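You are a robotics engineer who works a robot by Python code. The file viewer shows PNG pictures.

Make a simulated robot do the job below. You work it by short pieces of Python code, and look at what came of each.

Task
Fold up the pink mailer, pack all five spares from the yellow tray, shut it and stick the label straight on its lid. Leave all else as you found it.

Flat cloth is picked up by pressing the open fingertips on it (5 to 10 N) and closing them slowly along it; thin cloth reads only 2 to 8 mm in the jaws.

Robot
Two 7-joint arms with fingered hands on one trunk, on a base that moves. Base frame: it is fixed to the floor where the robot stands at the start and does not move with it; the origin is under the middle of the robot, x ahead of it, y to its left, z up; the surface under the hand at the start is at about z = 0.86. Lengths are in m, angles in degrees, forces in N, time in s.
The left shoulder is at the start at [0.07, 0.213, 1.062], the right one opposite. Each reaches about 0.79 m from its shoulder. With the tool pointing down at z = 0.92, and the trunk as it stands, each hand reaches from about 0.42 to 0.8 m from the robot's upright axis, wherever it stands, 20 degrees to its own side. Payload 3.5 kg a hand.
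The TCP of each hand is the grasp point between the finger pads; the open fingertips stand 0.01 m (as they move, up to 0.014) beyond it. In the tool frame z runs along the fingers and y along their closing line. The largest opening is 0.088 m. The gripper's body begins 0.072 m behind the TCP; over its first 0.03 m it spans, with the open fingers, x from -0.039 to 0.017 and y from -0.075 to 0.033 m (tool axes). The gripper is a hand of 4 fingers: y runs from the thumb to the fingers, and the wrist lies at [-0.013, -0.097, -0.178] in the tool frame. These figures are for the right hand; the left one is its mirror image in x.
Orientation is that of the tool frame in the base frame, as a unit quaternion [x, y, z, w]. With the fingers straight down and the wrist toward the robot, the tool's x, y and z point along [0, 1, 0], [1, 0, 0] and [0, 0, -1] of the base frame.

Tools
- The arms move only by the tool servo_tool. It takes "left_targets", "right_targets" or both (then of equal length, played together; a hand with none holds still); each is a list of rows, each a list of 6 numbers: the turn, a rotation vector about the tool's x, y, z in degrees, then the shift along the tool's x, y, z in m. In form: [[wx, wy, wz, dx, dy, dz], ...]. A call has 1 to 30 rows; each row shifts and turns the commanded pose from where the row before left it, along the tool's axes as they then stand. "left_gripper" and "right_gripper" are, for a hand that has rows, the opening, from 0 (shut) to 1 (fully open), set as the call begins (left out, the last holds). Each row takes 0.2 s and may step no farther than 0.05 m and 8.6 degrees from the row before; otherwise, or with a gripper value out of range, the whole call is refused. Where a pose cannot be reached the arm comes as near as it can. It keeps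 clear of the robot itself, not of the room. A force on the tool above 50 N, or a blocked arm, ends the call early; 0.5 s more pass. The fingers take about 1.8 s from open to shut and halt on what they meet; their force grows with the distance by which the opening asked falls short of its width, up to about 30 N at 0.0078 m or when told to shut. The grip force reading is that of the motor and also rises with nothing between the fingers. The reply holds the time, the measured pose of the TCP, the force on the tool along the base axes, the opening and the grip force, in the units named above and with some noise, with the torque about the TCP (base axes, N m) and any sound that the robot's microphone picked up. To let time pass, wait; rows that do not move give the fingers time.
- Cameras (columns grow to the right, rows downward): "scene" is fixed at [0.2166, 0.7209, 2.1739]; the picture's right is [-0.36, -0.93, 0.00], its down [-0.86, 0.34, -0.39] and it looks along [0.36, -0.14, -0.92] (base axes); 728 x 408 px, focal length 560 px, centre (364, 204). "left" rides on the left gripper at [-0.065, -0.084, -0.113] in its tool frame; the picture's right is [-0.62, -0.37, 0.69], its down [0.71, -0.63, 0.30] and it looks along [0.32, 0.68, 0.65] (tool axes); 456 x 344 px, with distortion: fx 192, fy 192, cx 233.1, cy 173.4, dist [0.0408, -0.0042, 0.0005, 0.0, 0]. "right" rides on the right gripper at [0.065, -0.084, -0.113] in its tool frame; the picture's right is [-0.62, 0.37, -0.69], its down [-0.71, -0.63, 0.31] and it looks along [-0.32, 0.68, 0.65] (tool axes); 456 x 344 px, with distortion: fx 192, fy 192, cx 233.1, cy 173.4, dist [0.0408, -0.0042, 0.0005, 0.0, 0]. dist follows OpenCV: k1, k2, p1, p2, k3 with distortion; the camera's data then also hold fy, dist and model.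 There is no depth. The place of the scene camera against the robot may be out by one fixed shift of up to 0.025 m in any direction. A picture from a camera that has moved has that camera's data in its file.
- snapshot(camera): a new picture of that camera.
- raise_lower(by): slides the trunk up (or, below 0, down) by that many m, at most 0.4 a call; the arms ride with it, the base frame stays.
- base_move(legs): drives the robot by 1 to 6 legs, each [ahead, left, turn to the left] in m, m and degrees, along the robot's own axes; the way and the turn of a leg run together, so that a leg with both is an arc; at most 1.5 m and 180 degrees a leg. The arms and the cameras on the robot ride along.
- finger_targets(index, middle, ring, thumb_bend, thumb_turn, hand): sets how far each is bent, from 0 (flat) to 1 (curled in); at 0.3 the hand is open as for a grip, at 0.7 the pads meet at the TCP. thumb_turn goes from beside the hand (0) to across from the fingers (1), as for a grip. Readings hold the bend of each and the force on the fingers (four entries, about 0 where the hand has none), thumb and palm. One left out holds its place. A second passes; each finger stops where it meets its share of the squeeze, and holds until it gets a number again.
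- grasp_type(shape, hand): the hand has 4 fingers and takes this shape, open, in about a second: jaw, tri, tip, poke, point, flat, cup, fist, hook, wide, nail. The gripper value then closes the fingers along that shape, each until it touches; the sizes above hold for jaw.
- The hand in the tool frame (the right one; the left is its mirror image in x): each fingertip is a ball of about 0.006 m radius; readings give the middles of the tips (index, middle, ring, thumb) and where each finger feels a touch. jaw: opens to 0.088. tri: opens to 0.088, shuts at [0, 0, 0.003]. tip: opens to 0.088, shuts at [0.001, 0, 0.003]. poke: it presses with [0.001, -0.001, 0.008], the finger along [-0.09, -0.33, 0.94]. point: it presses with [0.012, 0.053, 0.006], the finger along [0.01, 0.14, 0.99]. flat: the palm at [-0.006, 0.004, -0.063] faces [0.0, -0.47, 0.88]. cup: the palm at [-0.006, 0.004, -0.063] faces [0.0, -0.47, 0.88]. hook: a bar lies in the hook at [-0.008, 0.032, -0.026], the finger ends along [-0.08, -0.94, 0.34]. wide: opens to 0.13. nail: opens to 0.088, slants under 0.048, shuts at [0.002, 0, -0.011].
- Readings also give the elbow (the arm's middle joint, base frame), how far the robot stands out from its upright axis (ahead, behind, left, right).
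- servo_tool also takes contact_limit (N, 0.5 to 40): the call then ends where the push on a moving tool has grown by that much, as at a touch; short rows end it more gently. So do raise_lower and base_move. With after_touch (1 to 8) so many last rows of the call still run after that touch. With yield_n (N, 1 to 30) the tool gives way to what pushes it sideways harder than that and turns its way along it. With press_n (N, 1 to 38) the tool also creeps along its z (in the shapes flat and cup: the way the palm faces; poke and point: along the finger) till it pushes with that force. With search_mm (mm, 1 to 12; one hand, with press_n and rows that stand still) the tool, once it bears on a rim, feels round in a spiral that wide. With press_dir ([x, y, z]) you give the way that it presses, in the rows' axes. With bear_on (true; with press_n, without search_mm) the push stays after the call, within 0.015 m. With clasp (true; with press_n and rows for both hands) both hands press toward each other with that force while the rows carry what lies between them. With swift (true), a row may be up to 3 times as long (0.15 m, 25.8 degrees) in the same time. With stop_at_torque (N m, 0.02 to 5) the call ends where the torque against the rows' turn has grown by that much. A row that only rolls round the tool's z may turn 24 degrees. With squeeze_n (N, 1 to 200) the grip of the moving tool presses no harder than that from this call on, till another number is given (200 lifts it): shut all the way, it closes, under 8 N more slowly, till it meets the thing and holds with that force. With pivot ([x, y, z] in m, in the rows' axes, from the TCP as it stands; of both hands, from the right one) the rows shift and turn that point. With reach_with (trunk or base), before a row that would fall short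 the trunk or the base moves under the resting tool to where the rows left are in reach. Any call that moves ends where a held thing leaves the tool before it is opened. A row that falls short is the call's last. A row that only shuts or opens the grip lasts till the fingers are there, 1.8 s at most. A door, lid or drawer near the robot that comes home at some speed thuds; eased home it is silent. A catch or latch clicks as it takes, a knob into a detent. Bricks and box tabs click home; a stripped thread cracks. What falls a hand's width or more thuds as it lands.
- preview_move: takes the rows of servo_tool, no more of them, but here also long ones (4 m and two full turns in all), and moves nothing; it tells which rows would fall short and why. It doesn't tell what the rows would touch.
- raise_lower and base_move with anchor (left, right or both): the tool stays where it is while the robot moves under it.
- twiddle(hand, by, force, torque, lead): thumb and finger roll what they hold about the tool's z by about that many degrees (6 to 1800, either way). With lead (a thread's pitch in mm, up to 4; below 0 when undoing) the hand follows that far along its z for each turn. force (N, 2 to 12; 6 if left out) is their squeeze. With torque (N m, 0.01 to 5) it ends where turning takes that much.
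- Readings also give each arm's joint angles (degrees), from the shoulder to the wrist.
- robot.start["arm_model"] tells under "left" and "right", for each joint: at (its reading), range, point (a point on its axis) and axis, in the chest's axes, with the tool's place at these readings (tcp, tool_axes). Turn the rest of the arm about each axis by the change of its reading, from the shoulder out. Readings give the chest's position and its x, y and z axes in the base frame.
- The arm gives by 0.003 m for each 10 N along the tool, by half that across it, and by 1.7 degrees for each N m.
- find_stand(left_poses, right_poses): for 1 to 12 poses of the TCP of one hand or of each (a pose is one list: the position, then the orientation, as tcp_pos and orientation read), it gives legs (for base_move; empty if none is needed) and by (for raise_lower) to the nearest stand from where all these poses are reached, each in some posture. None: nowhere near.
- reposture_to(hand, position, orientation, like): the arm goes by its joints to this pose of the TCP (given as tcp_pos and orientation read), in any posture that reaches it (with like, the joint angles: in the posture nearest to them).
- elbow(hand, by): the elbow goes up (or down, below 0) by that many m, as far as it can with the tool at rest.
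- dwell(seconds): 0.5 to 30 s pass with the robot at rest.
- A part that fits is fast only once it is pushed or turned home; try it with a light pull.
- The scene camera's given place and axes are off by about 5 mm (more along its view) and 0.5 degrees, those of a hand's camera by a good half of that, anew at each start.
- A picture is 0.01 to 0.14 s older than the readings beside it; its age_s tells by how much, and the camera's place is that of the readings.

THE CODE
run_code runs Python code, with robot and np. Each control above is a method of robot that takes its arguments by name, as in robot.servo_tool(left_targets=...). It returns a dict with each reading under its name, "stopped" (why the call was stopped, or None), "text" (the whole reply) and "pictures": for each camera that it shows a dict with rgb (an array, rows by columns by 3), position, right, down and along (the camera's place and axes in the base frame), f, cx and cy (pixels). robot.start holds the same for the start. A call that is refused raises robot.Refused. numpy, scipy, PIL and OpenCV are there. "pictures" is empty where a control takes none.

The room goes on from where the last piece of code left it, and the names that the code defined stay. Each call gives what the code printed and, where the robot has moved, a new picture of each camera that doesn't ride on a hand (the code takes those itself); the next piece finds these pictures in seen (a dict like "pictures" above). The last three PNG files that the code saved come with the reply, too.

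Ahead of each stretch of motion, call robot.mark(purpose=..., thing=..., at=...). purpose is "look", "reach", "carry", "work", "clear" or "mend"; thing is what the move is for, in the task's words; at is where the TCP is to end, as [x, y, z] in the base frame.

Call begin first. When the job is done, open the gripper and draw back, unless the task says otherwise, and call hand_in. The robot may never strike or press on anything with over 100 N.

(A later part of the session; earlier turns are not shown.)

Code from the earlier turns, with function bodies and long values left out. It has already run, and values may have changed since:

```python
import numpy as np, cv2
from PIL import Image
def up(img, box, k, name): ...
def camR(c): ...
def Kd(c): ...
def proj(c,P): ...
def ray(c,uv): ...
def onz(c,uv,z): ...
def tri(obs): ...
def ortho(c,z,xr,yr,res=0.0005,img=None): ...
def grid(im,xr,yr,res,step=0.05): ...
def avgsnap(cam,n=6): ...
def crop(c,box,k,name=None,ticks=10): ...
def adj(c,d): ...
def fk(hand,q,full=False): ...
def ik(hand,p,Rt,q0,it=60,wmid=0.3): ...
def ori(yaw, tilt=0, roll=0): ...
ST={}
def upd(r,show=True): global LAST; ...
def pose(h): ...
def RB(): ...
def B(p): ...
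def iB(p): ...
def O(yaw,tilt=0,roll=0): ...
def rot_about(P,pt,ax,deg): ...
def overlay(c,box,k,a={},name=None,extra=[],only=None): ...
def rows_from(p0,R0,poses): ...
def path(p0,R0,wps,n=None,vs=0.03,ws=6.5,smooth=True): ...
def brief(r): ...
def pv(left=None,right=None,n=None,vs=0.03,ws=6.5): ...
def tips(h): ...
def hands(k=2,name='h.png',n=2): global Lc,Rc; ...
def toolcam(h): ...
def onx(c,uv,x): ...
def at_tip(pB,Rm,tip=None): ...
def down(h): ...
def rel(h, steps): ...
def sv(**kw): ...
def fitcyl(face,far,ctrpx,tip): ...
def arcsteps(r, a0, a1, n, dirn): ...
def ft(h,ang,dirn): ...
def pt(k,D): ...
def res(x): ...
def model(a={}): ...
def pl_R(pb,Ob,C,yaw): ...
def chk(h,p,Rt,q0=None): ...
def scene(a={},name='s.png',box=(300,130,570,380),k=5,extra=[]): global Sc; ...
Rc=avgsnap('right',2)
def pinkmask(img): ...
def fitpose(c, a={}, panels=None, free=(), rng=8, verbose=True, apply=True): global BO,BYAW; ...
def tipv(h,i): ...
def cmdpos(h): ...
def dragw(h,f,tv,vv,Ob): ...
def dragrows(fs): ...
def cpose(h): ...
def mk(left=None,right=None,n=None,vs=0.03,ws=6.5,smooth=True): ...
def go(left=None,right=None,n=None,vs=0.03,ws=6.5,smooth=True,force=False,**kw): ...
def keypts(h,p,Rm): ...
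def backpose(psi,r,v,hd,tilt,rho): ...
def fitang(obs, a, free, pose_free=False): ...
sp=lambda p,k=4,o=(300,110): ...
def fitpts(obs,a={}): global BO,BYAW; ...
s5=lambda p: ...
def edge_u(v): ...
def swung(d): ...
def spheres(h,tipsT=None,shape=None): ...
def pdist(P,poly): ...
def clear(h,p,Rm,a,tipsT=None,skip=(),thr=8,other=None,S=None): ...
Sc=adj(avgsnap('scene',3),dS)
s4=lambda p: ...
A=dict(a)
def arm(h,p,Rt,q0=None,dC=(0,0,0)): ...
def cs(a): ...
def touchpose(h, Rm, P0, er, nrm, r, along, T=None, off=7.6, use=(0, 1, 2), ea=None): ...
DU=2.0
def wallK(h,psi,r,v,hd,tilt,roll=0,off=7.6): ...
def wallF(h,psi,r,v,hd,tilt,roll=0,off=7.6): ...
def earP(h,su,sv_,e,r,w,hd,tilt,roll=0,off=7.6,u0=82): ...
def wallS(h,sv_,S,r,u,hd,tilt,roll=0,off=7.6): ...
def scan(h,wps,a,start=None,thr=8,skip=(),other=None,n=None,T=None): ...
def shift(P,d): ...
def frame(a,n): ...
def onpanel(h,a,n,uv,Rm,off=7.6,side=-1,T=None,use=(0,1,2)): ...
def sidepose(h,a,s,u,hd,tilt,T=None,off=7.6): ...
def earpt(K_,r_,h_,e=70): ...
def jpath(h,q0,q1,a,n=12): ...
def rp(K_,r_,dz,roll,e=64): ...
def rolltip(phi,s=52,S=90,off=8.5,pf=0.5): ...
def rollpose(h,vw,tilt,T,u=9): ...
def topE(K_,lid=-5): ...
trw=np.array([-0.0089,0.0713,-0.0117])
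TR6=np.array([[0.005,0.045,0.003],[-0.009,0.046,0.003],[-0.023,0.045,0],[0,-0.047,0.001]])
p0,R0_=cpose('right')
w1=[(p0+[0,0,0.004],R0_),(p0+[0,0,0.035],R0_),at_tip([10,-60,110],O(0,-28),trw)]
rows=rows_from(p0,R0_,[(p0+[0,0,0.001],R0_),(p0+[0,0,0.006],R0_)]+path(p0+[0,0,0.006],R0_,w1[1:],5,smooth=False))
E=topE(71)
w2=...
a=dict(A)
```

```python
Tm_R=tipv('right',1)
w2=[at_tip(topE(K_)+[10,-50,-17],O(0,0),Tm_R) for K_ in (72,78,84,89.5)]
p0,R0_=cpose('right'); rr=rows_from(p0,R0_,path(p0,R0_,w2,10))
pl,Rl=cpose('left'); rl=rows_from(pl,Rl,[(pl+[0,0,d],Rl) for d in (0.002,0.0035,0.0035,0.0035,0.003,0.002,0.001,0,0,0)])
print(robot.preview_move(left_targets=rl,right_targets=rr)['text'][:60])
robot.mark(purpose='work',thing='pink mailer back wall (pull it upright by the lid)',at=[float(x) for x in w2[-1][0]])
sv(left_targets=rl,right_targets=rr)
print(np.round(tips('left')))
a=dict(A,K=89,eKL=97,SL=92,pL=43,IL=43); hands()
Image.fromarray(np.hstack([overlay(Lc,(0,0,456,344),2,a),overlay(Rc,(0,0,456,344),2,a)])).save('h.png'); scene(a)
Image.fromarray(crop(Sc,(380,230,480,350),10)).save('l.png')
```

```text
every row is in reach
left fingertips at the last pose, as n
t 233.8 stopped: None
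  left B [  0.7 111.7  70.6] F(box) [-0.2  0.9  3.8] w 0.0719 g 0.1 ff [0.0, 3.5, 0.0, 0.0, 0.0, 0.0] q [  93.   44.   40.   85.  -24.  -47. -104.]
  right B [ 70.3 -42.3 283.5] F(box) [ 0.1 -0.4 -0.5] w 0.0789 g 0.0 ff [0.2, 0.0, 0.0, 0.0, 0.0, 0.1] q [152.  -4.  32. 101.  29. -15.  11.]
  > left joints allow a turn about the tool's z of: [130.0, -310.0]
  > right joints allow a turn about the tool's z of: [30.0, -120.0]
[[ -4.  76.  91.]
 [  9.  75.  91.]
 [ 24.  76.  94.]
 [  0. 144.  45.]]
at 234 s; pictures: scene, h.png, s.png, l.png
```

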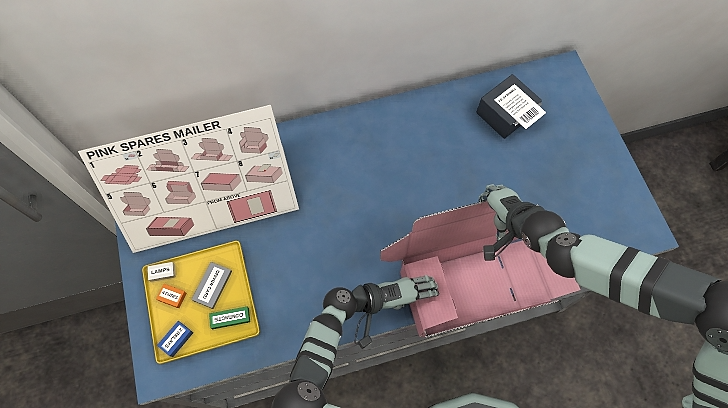

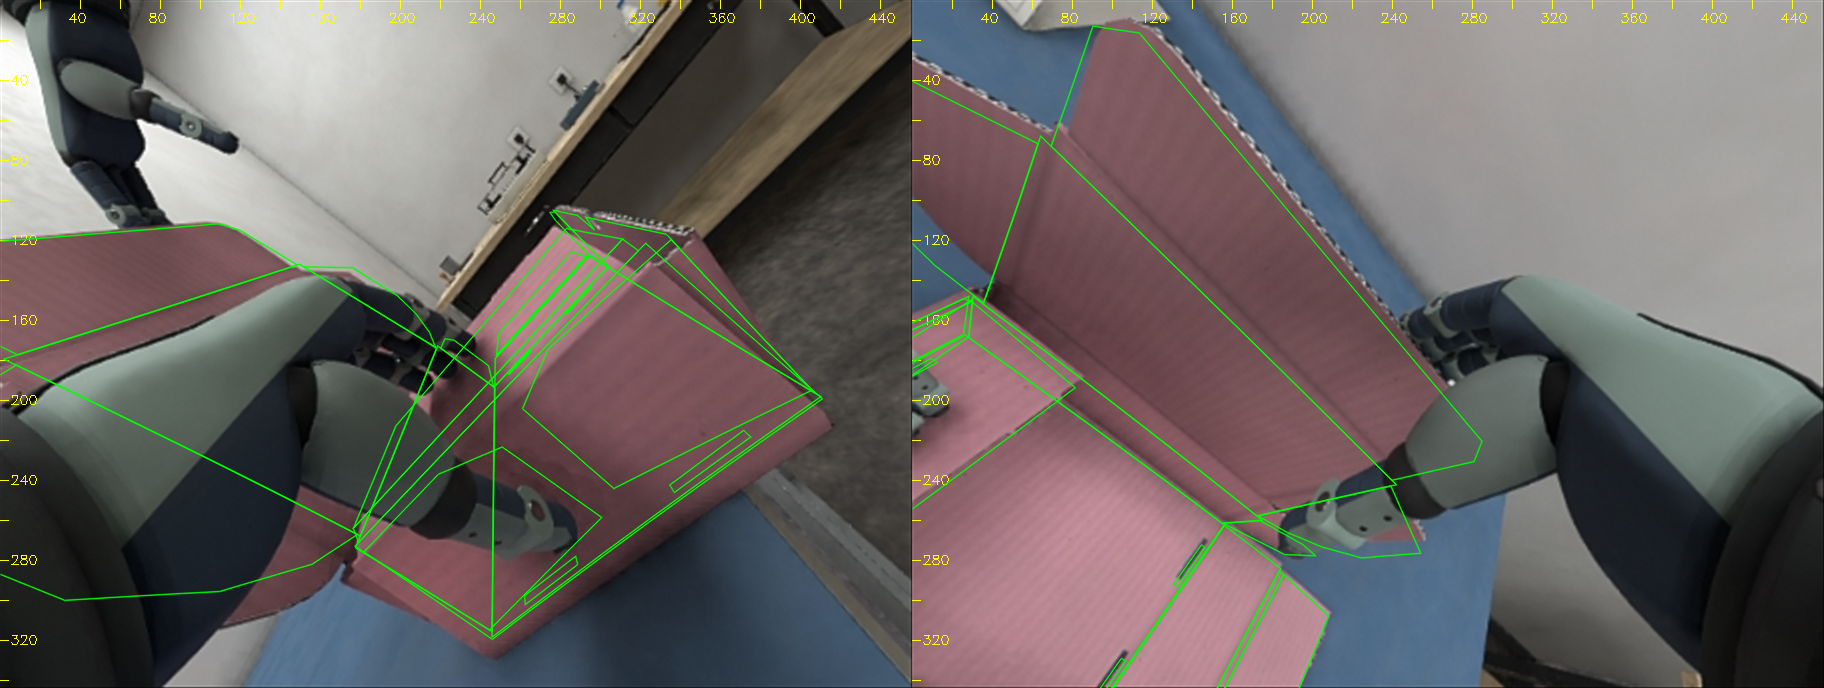

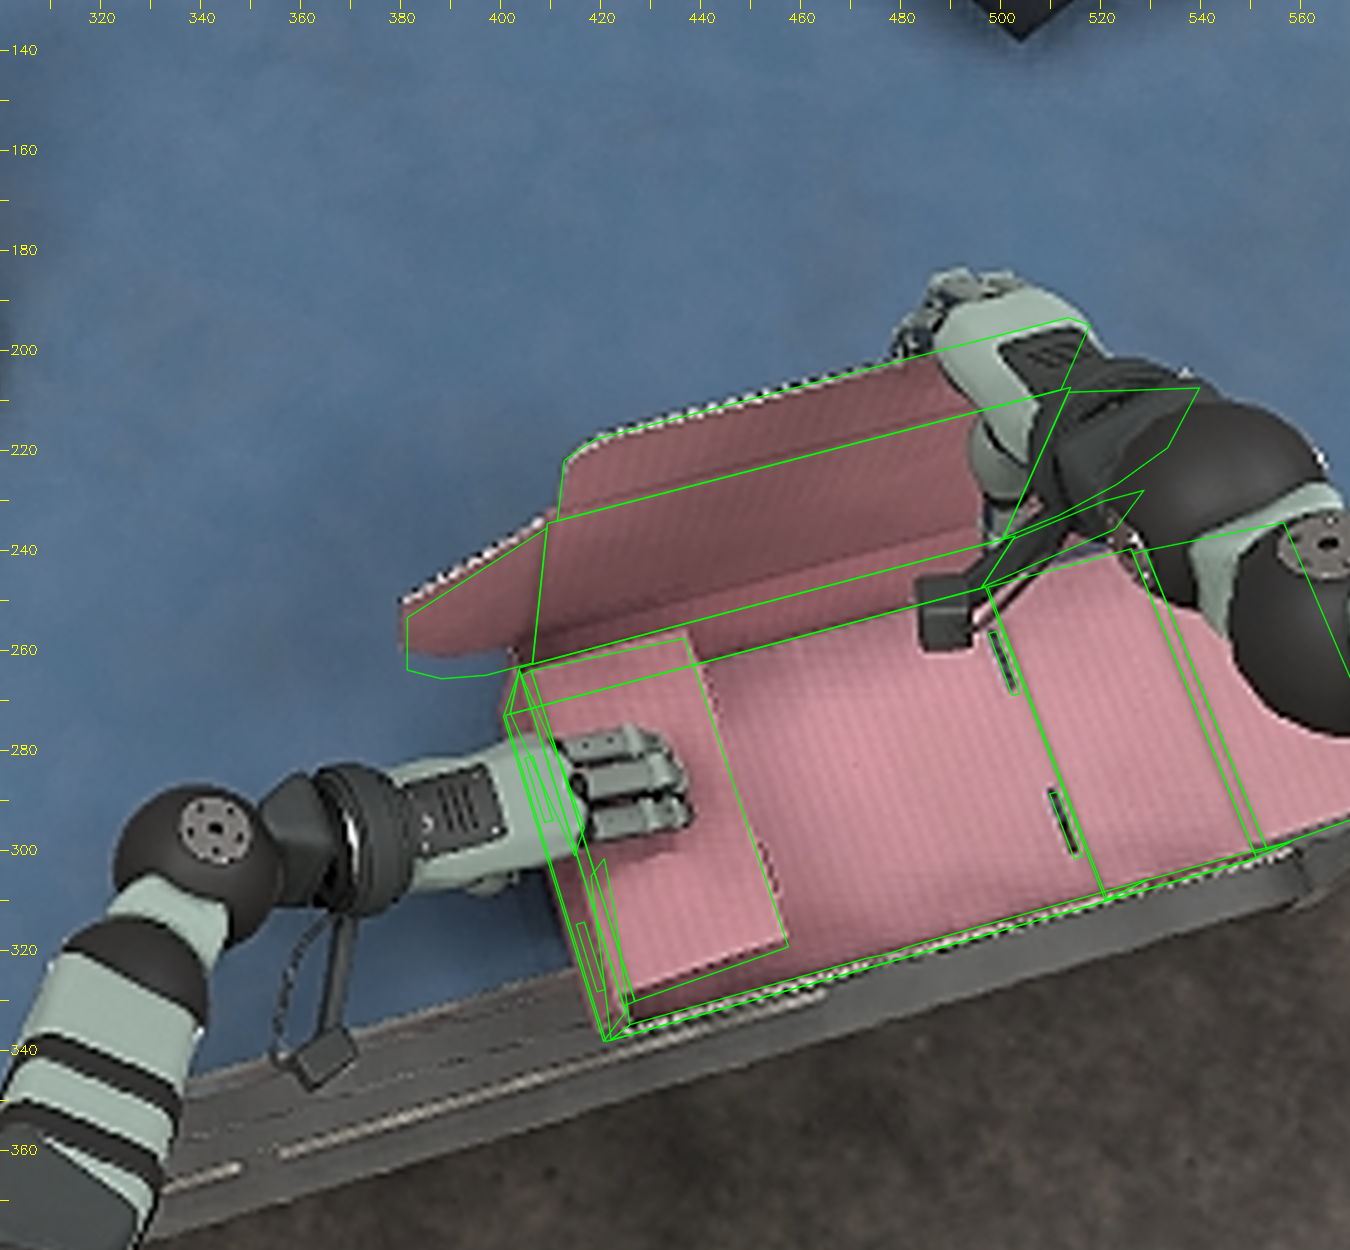

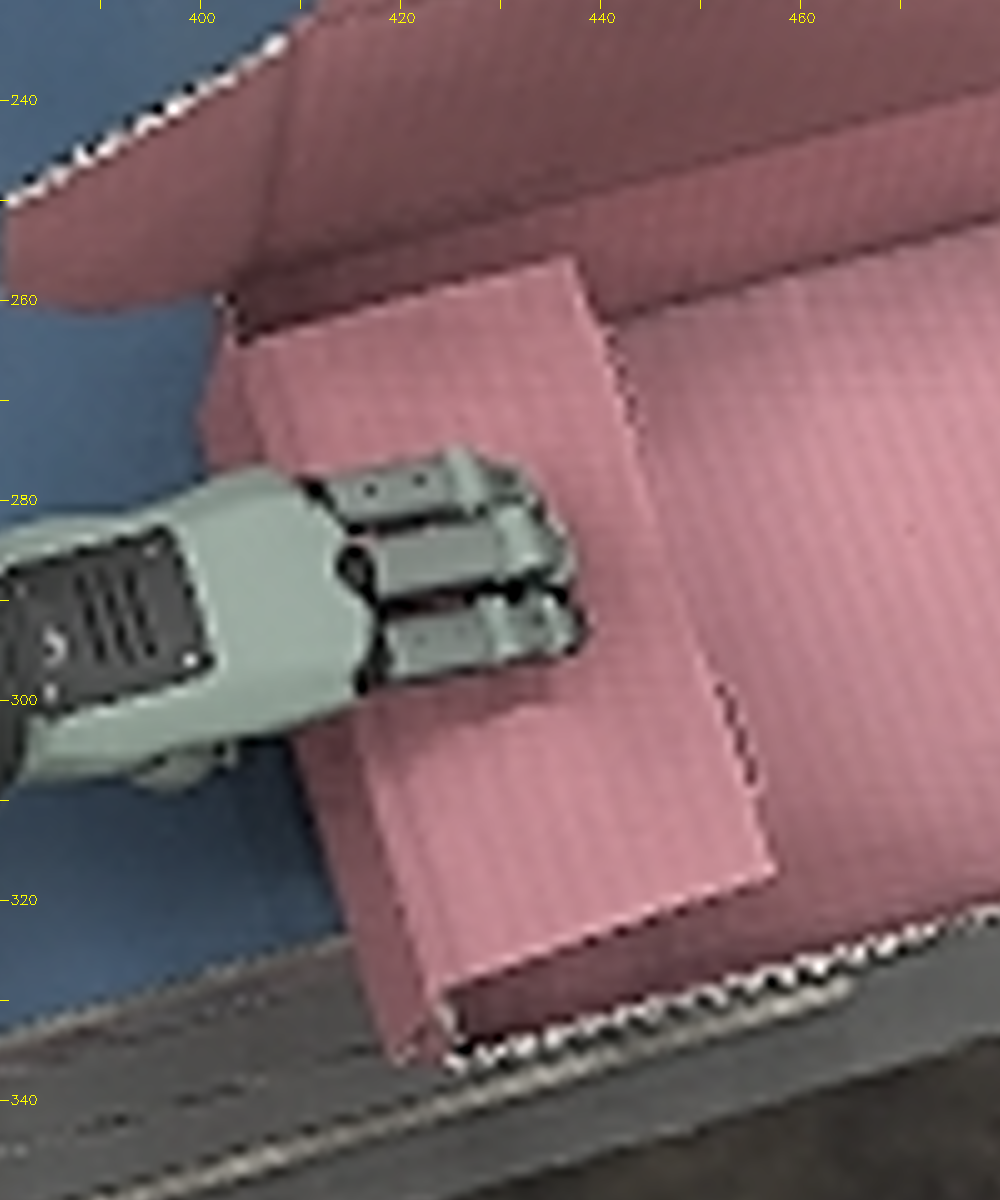

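```python
Lc=avgsnap('left',6)
Image.fromarray(crop(Lc,(220,80,440,344),5)).save('l.png')
def onplane(c,uv,ax,val):
    o=iB(c['position']); d=ray(c,uv)[0]@RB(); return o+d*(val-o[ax])/d[ax]
for nm,uv,ax,val in (('bot front',(415.5,212),2,-1),('bot rear',(246,329.5),2,-1),('top front',(326,131),0,-78),('inner corner',(276.5,113.5),0,-69)):
    print(nm,np.round(onplane(Lc,uv,ax,val),1))
print(np.round(iB(Lc['position'])),np.round(iB(cmdpos('left'))),np.round(iB(pose('left')[0])))
```

```text
bot front [-76.4 134.1  -1. ]
bot rear [ 82.3 133.1  -1. ]
top front [-78.  128.7  72.8]
inner corner [-69.   91.7  95.6]
[-64. 245. 119.] [ -1. 112.  71.] [  1. 112.  71.]
at 234 s; pictures: scene, l.png
```

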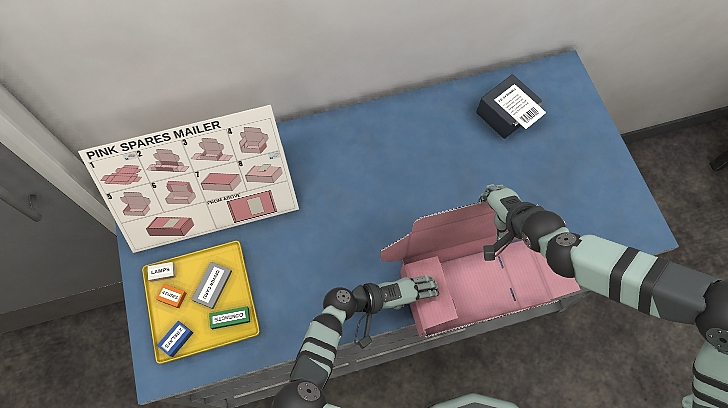

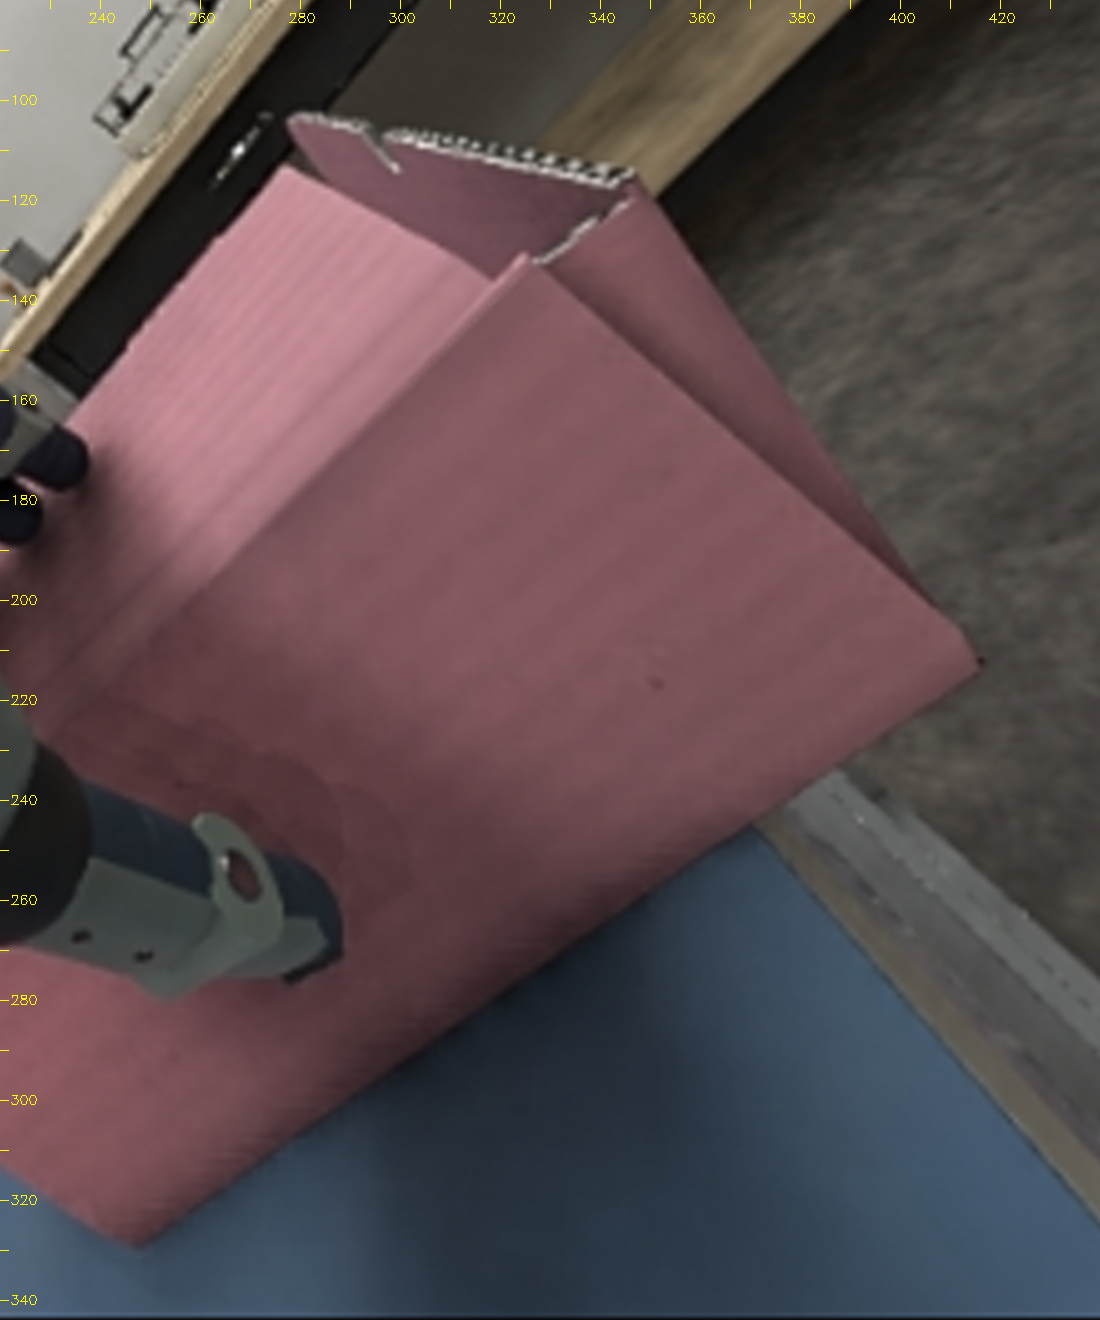

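```python
def pinchpose(h,phi,wt,s=50,dv=3,u=0,vt=133.5):
    sg=1 if h=='left' else -1
    f=rolltip(phi,s,90,7.6)+[dv,0]; t=np.array([vt+dv,wt]); d=f-t; tilt=np.degrees(np.arctan2(d[1],-d[0])); m=(f+t)/2
    Rm=O(-90*sg,tilt); D=np.linalg.norm(d)
    return at_tip([u,sg*m[0],m[1]],Rm,[0,0,0.003]),float(np.clip((D-14)/133,0,1)),tilt
for ph,wt in ((108,47),(125,45),(142,41),(160,35),(175,30)):
    P_,g,tl_=pinchpose('left',ph,wt); print(ph,np.round(iB(P_[0])),round(g,3),round(tl_))
P_,g,tl_=pinchpose('left',110,47)
pr,Rr=cpose('right')
robot.mark(purpose='work',thing='pink mailer left inner wall',at=[float(x) for x in P_[0]])
go(left=[P_],right=[(pr+RB()@np.array([-0.022,0,0.0]),Rr)],n=4,left_gripper=g,smooth=False)
print(np.round(tips('left')),ST.get('left_touch'))
a=dict(A,K=84,lid=10,eKL=92,eFL=92,SL=90,pL=55,IL=55); hands()
Image.fromarray(np.hstack([overlay(Lc,(0,0,456,344),2,a),overlay(Rc,(0,0,456,344),2,a)])).save('h.png'); scene(a)
Image.fromarray(crop(Sc,(380,230,480,350),10)).save('l.png')
```

```text
108 [  0. 106.  62.] 0.402 22
125 [  0. 108.  54.] 0.344 12
142 [ -0. 111.  45.] 0.274 3
160 [  0. 117.  37.] 0.182 -3
175 [  0. 123.  32.] 0.09 -5
t 235.2 stopped: None
  left B [  1.5 106.6  64.3] F(box) [-0.9  0.2  7.1] w 0.0509 g 0.0 ff [2.8, 3.4, 0.0, 0.0, 0.0, 0.1] q [ 102.   38.   34.   90.  -15.  -38. -105.]
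  right B [ 48.6 -41.2 282.1] F(box) [ 0.7  0.2 -0.8] w 0.0789 g 0.1 ff [0.3, 0.0, 0.0, 0.0, 0.0, 0.1] q [154.  -3.  35. 106.  30. -13.  13.]
  > left joints allow a turn about the tool's z of: [130.0, -330.0]
  > right joints allow a turn about the tool's z of: [30.0, -170.0]
[[ -3.  76.  73.]
 [ 10.  72.  73.]
 [ 25.  77.  75.]
 [  2. 134.  51.]] [[-0.0047, 0.0301, 0.0057], [0.0093, 0.0333, 0.0088], None, None]
at 236 s; pictures: scene, h.png, s.png, l.png
```

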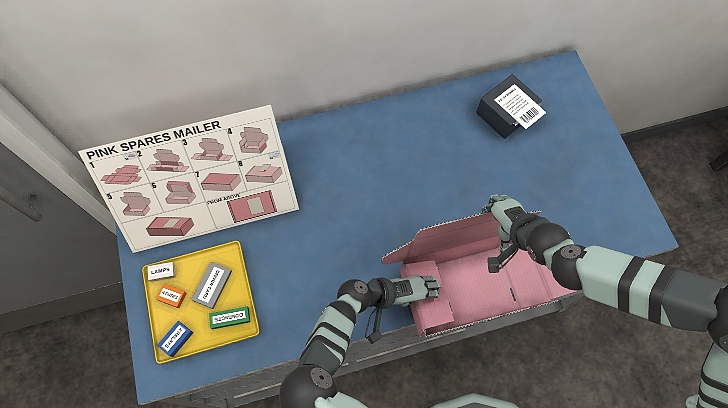

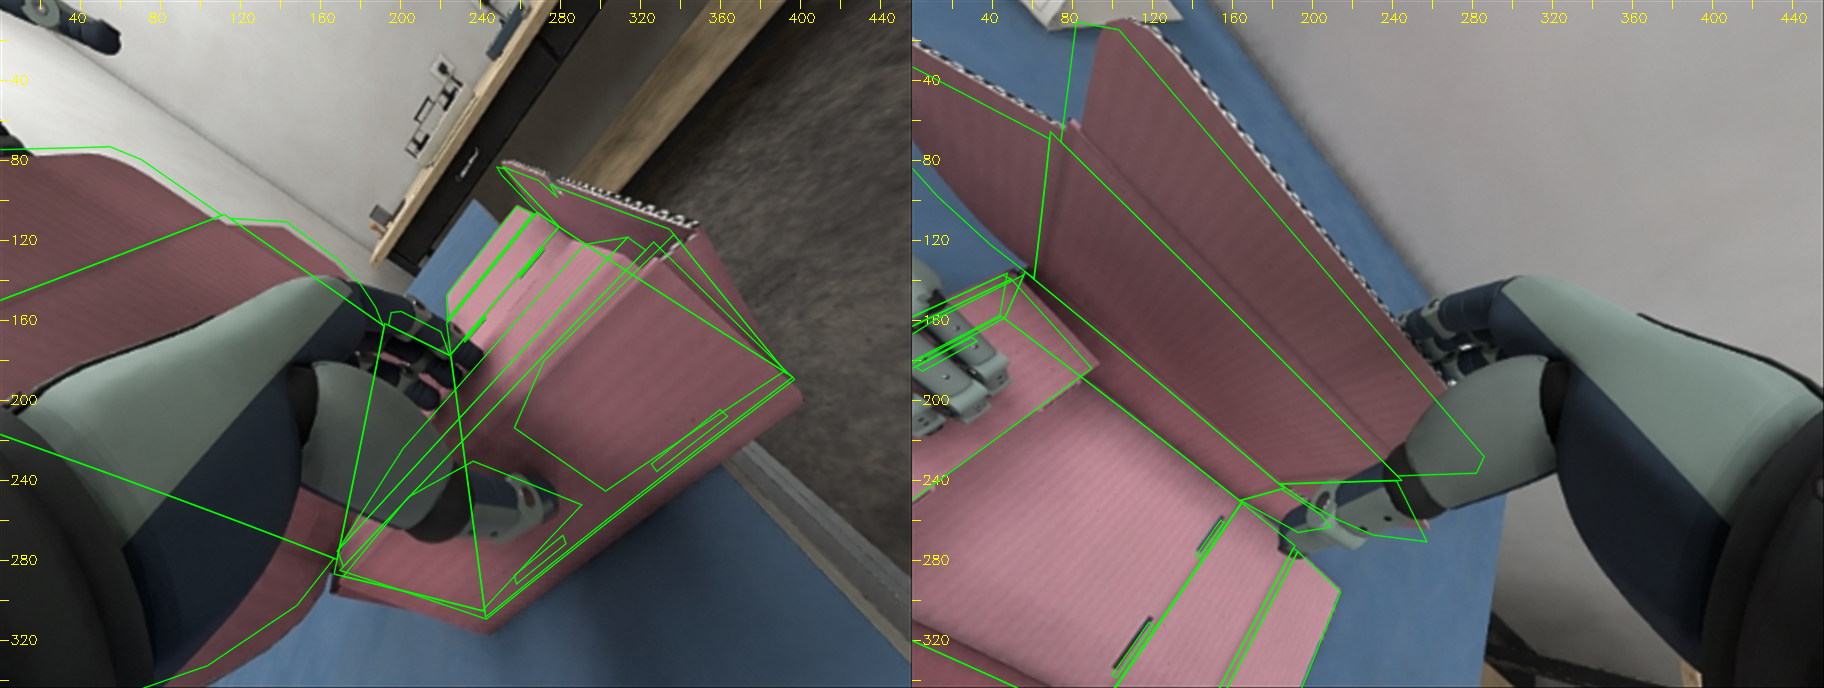

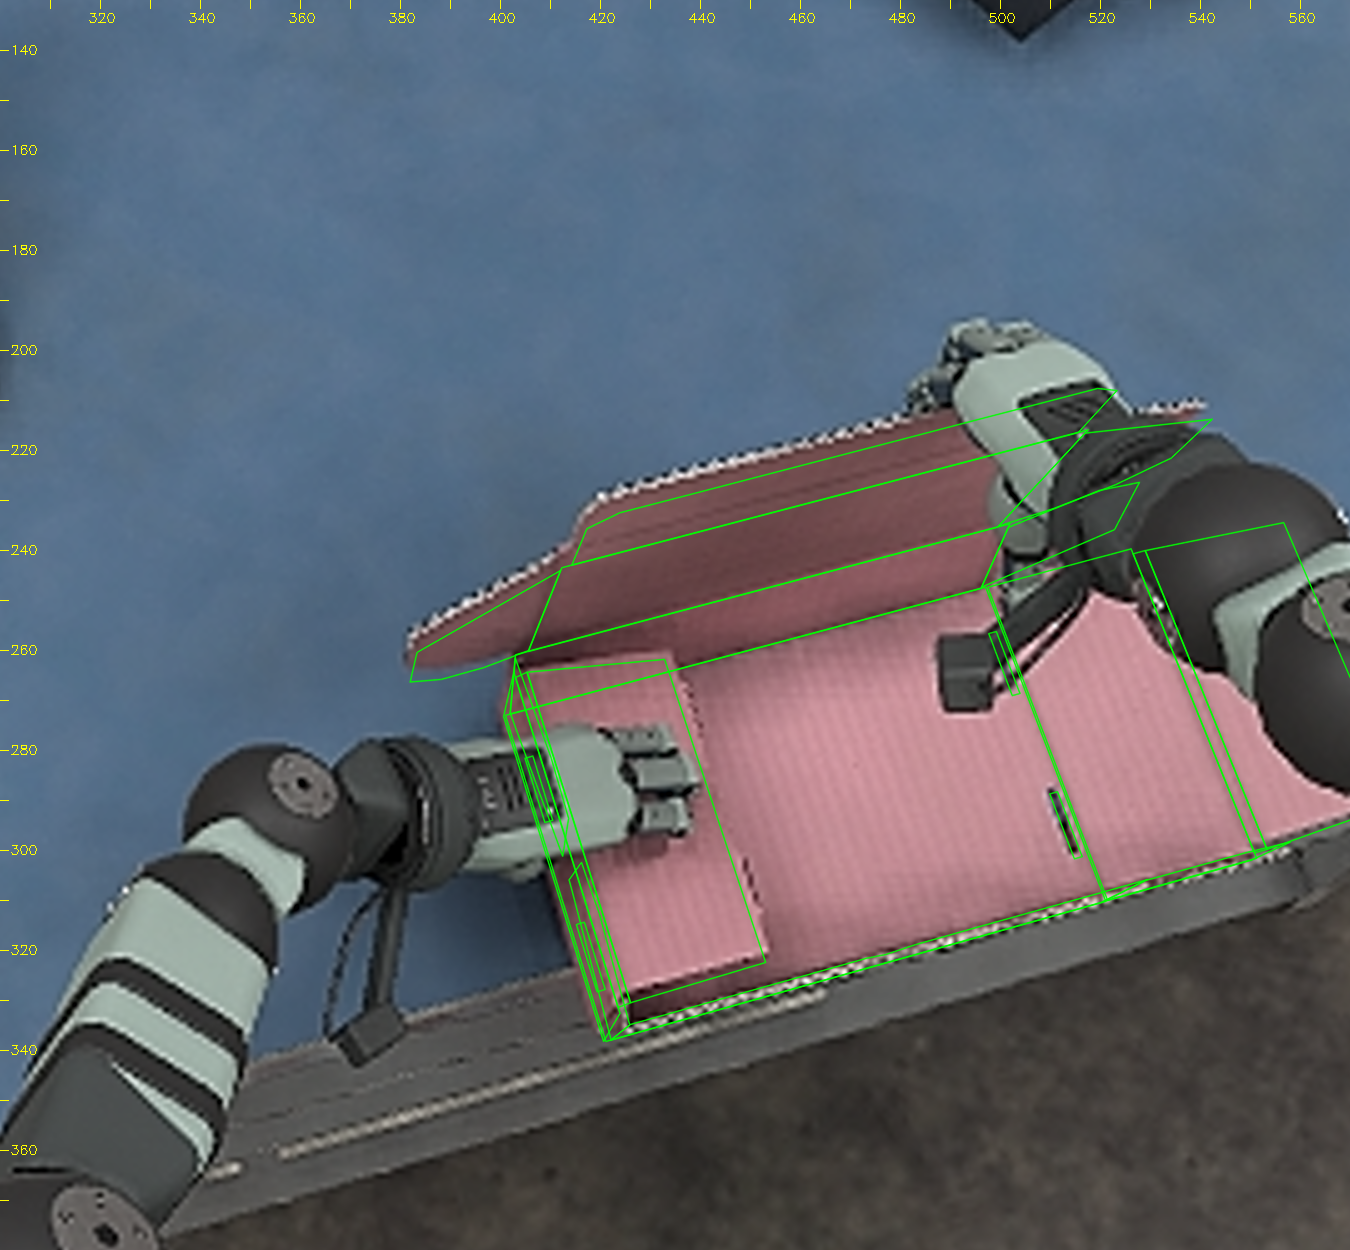

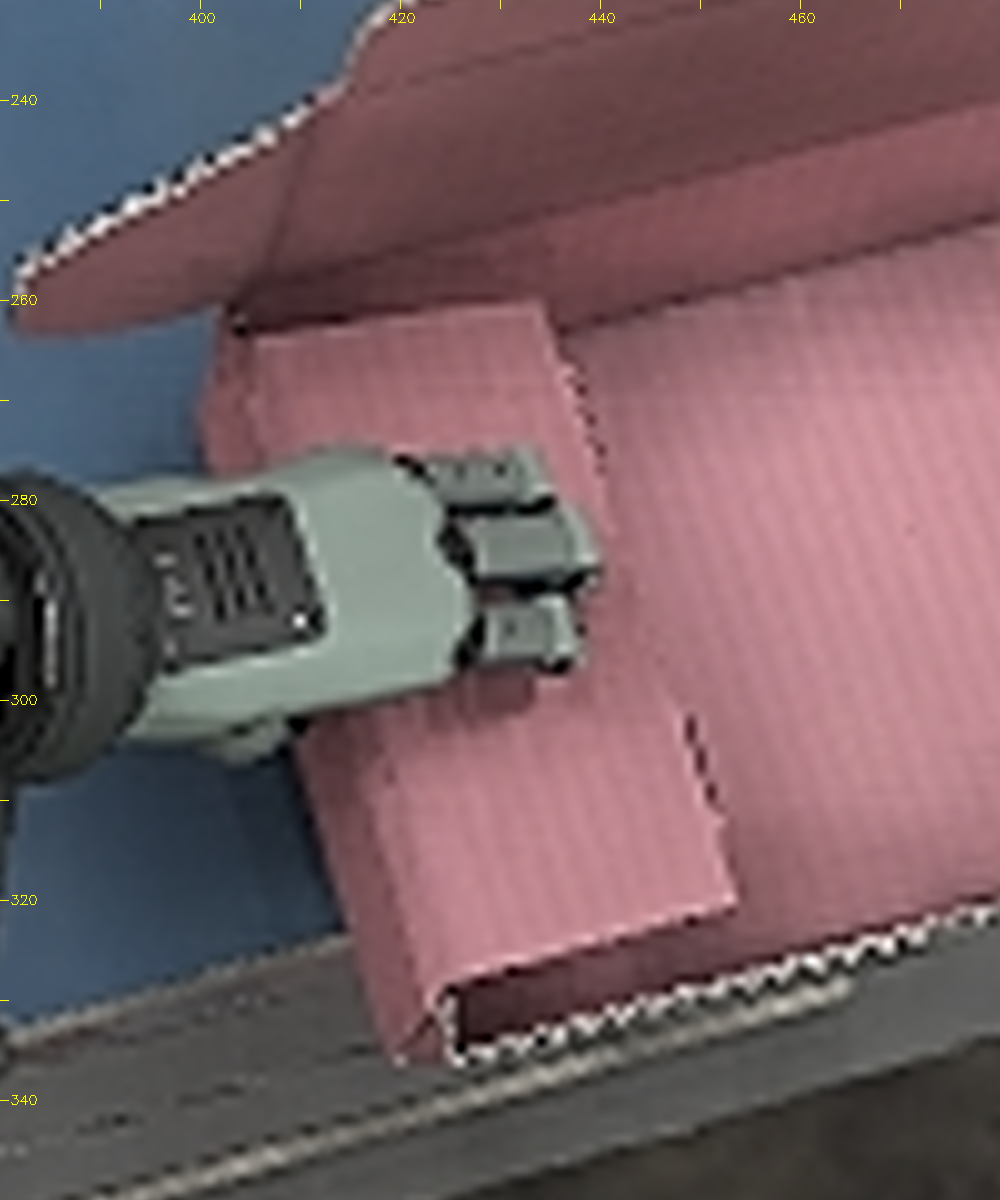

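```python
A.update(K=82,lid=10,eKL=95,eFL=95,SL=91,pL=55,IL=55)
P_,g,tl_=pinchpose('left',133,44,dv=2)
print(np.round(iB(P_[0])),g,tl_)
robot.mark(purpose='work',thing='pink mailer left inner wall',at=[float(x) for x in P_[0]])
go(left=[P_],n=4,left_gripper=g+0.015,smooth=False,squeeze_n=14,contact_limit=9)
print(np.round(tips('left')),ST.get('left_touch'))
a=dict(A,SL=90,pL=66,IL=66); hands()
Image.fromarray(np.hstack([overlay(Lc,(0,0,456,344),2,a),overlay(Rc,(0,0,456,344),2,a)])).save('h.png'); scene(a)
Image.fromarray(np.hstack([crop(Sc,(380,230,480,350),8),crop(Lc,(260,60,420,252),5)])).save('l.png')
```

```text
[  0. 108.  50.] 0.3127741396387982 6.765858520644754
t 237.1 stopped: None
  left B [  1.8 106.3  53.8] F(box) [-0.7  2.1  8. ] w 0.0426 g 5.1 ff [2.4, 3.1, 1.4, 0.0, 3.2, 0.0] q [ 109.   30.   29.   94.   -6.  -30. -103.]
  right B [ 48.8 -41.7 282.3] F(box) [ 0.1 -0.1 -0.6] w 0.0784 g 0.1 ff [0.3, 0.0, 0.0, 0.0, 0.0, 0.0] q [154.  -3.  35. 106.  30. -13.  13.]
  > left joints allow a turn about the tool's z of: [120.0, -160.0]
[[ -4.  79.  54.]
 [ 11.  77.  55.]
 [ 25.  81.  56.]
 [  2. 132.  49.]] [[-0.0045, 0.024, 0.0062], [0.0108, 0.0269, 0.0089], [0.0257, 0.023, 0.0052], [0.0002, -0.0218, 0.003]]
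at 237 s; pictures: scene, h.png, s.png, l.png
```

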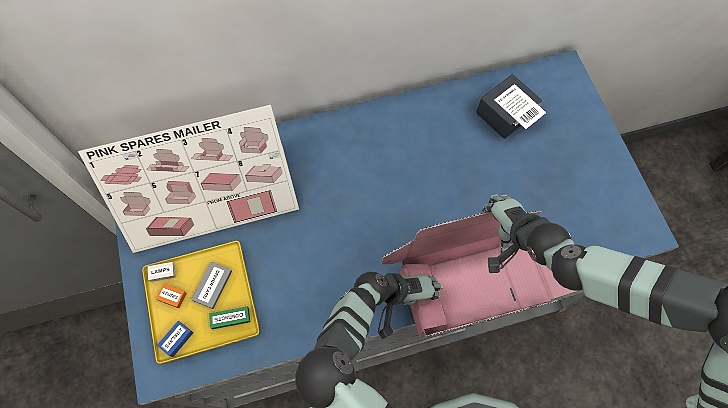

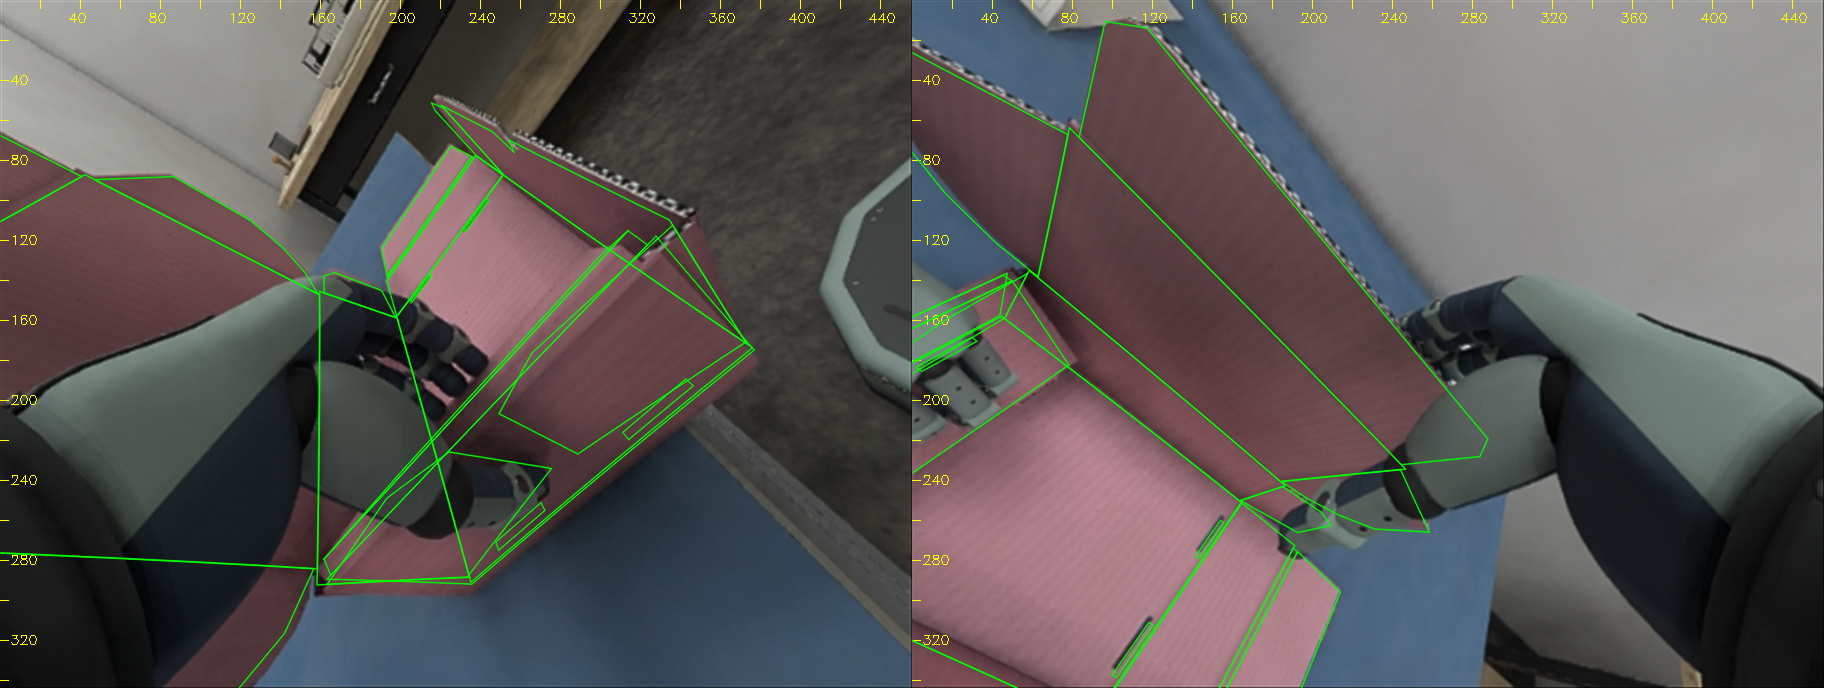

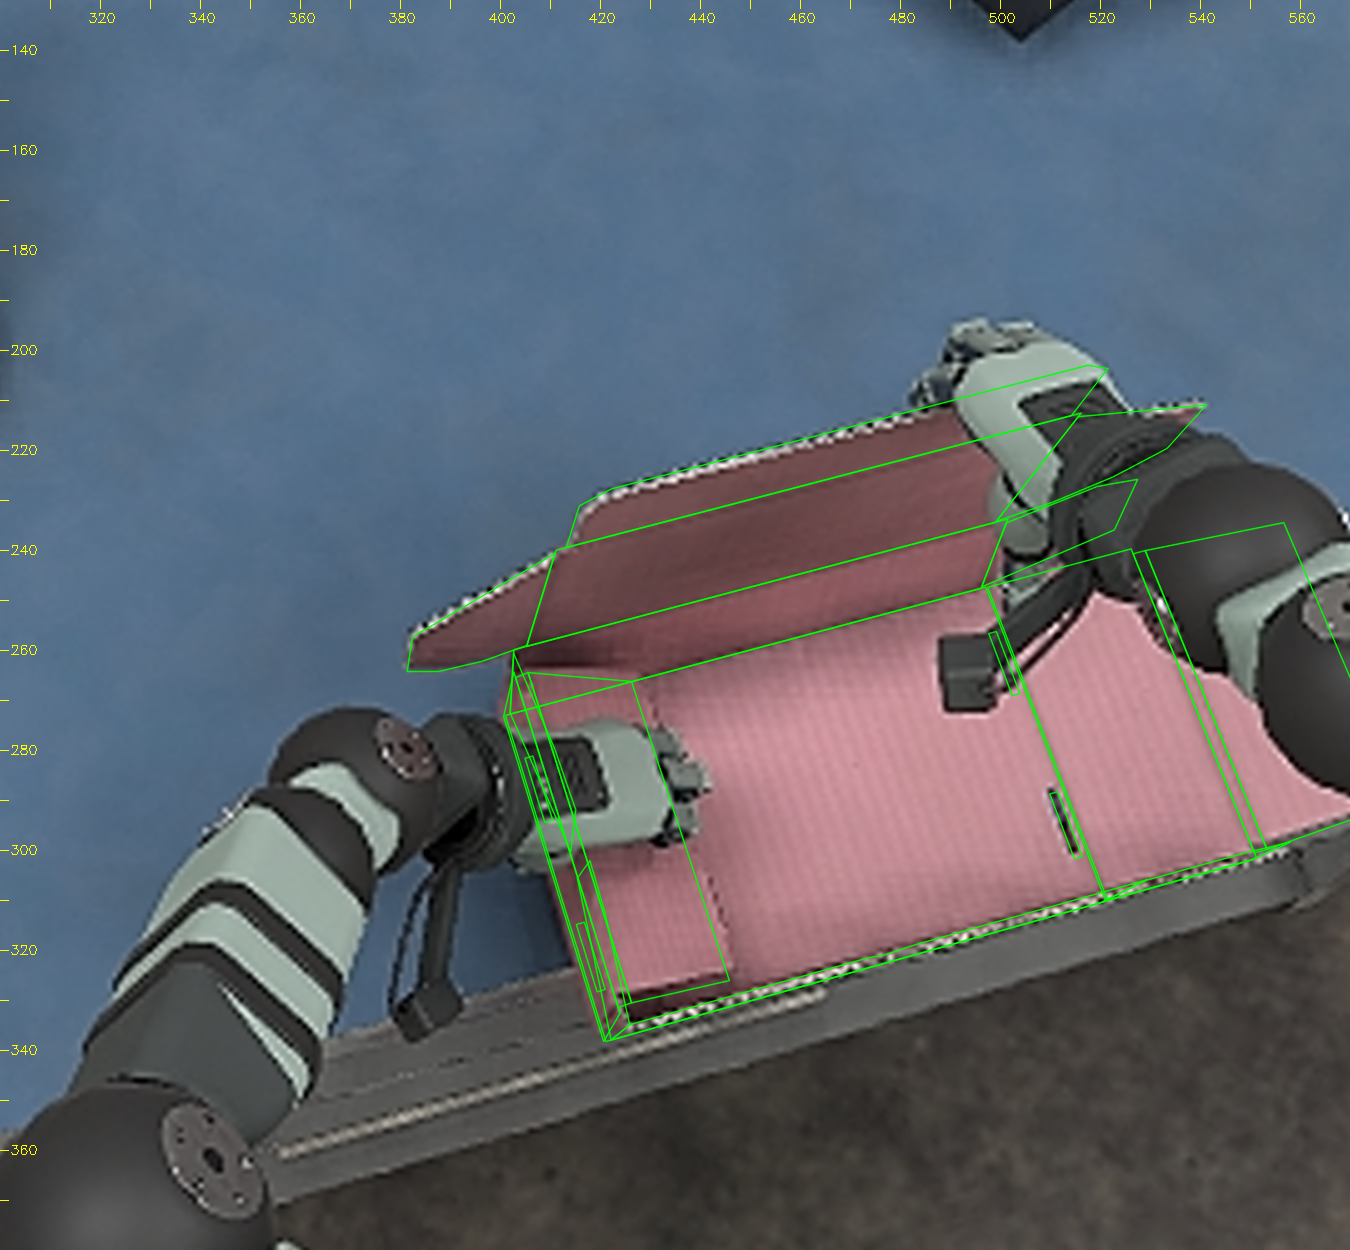

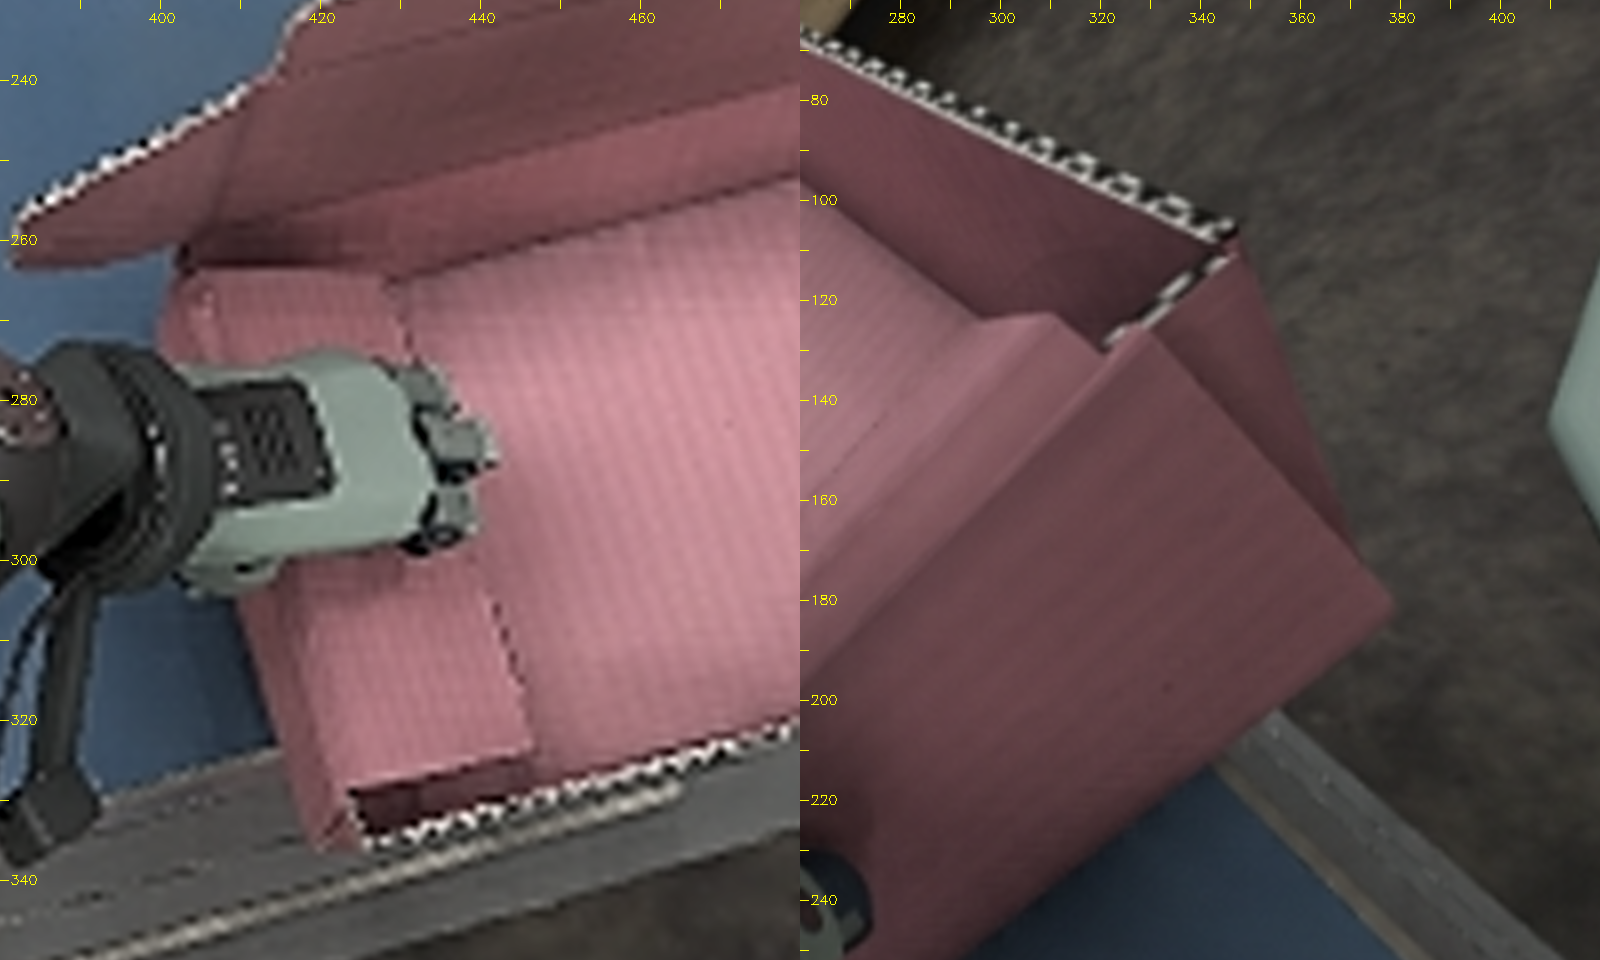

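```python
P_,g,tl_=pinchpose('left',158,37,dv=0.5)
print(np.round(iB(P_[0])),g,tl_)
robot.mark(purpose='work',thing='pink mailer left inner wall',at=[float(x) for x in P_[0]])
go(left=[P_],n=4,left_gripper=g+0.01,smooth=False,squeeze_n=16,contact_limit=10)
print(np.round(tips('left')),ST.get('left_touch'))
a=dict(A,SL=90,pL=78,IL=78); hands()
Image.fromarray(np.hstack([overlay(Lc,(0,0,456,344),2,a),overlay(Rc,(0,0,456,344),2,a)])).save('h.png'); scene(a)
Image.fromarray(np.hstack([crop(Sc,(380,230,480,350),8),crop(Lc,(260,60,420,252),5)])).save('l.png')
```

```text
[ -0. 114.  39.] 0.19364104995672854 -3.9982766524596043
t 238.4 stopped: stopped in row 4 (left hand): the force on the tool changed by as much as was asked; the commanded pose now lies on the row's line, as far along as the tool got
  left B [  2.8 107.9  50.8] F(box) [-0.8 -0.8  2. ] w 0.0418 g 4.7 ff [2.2, 2.1, 0.2, 0.0, 3.7, 0.0] q [ 112.   26.   28.   95.   -2.  -28. -102.]
  right B [ 49.3 -40.  282.4] F(box) [ 1.1  0.  -0.4] w 0.0784 g 0.1 ff [0.2, 0.0, 0.0, 0.0, 0.0, 0.1] q [154.  -3.  35. 106.  30. -13.  13.]
  > left joints allow a turn about the tool's z of: [110.0, -160.0]
  > stopped in row 4 (left hand): the force on the tool changed by as much as was asked; the commanded pose now lies on the row's line, as far along as the tool got
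[[ -4.  81.  49.]
 [ 12.  79.  48.]
 [ 26.  83.  51.]
 [  2. 133.  48.]] [[-0.0068, 0.0246, 0.006], [0.0088, 0.0284, 0.0085], None, [-0.0012, -0.0204, 0.0017]]
at 238 s; pictures: scene, h.png, s.png, l.png
```

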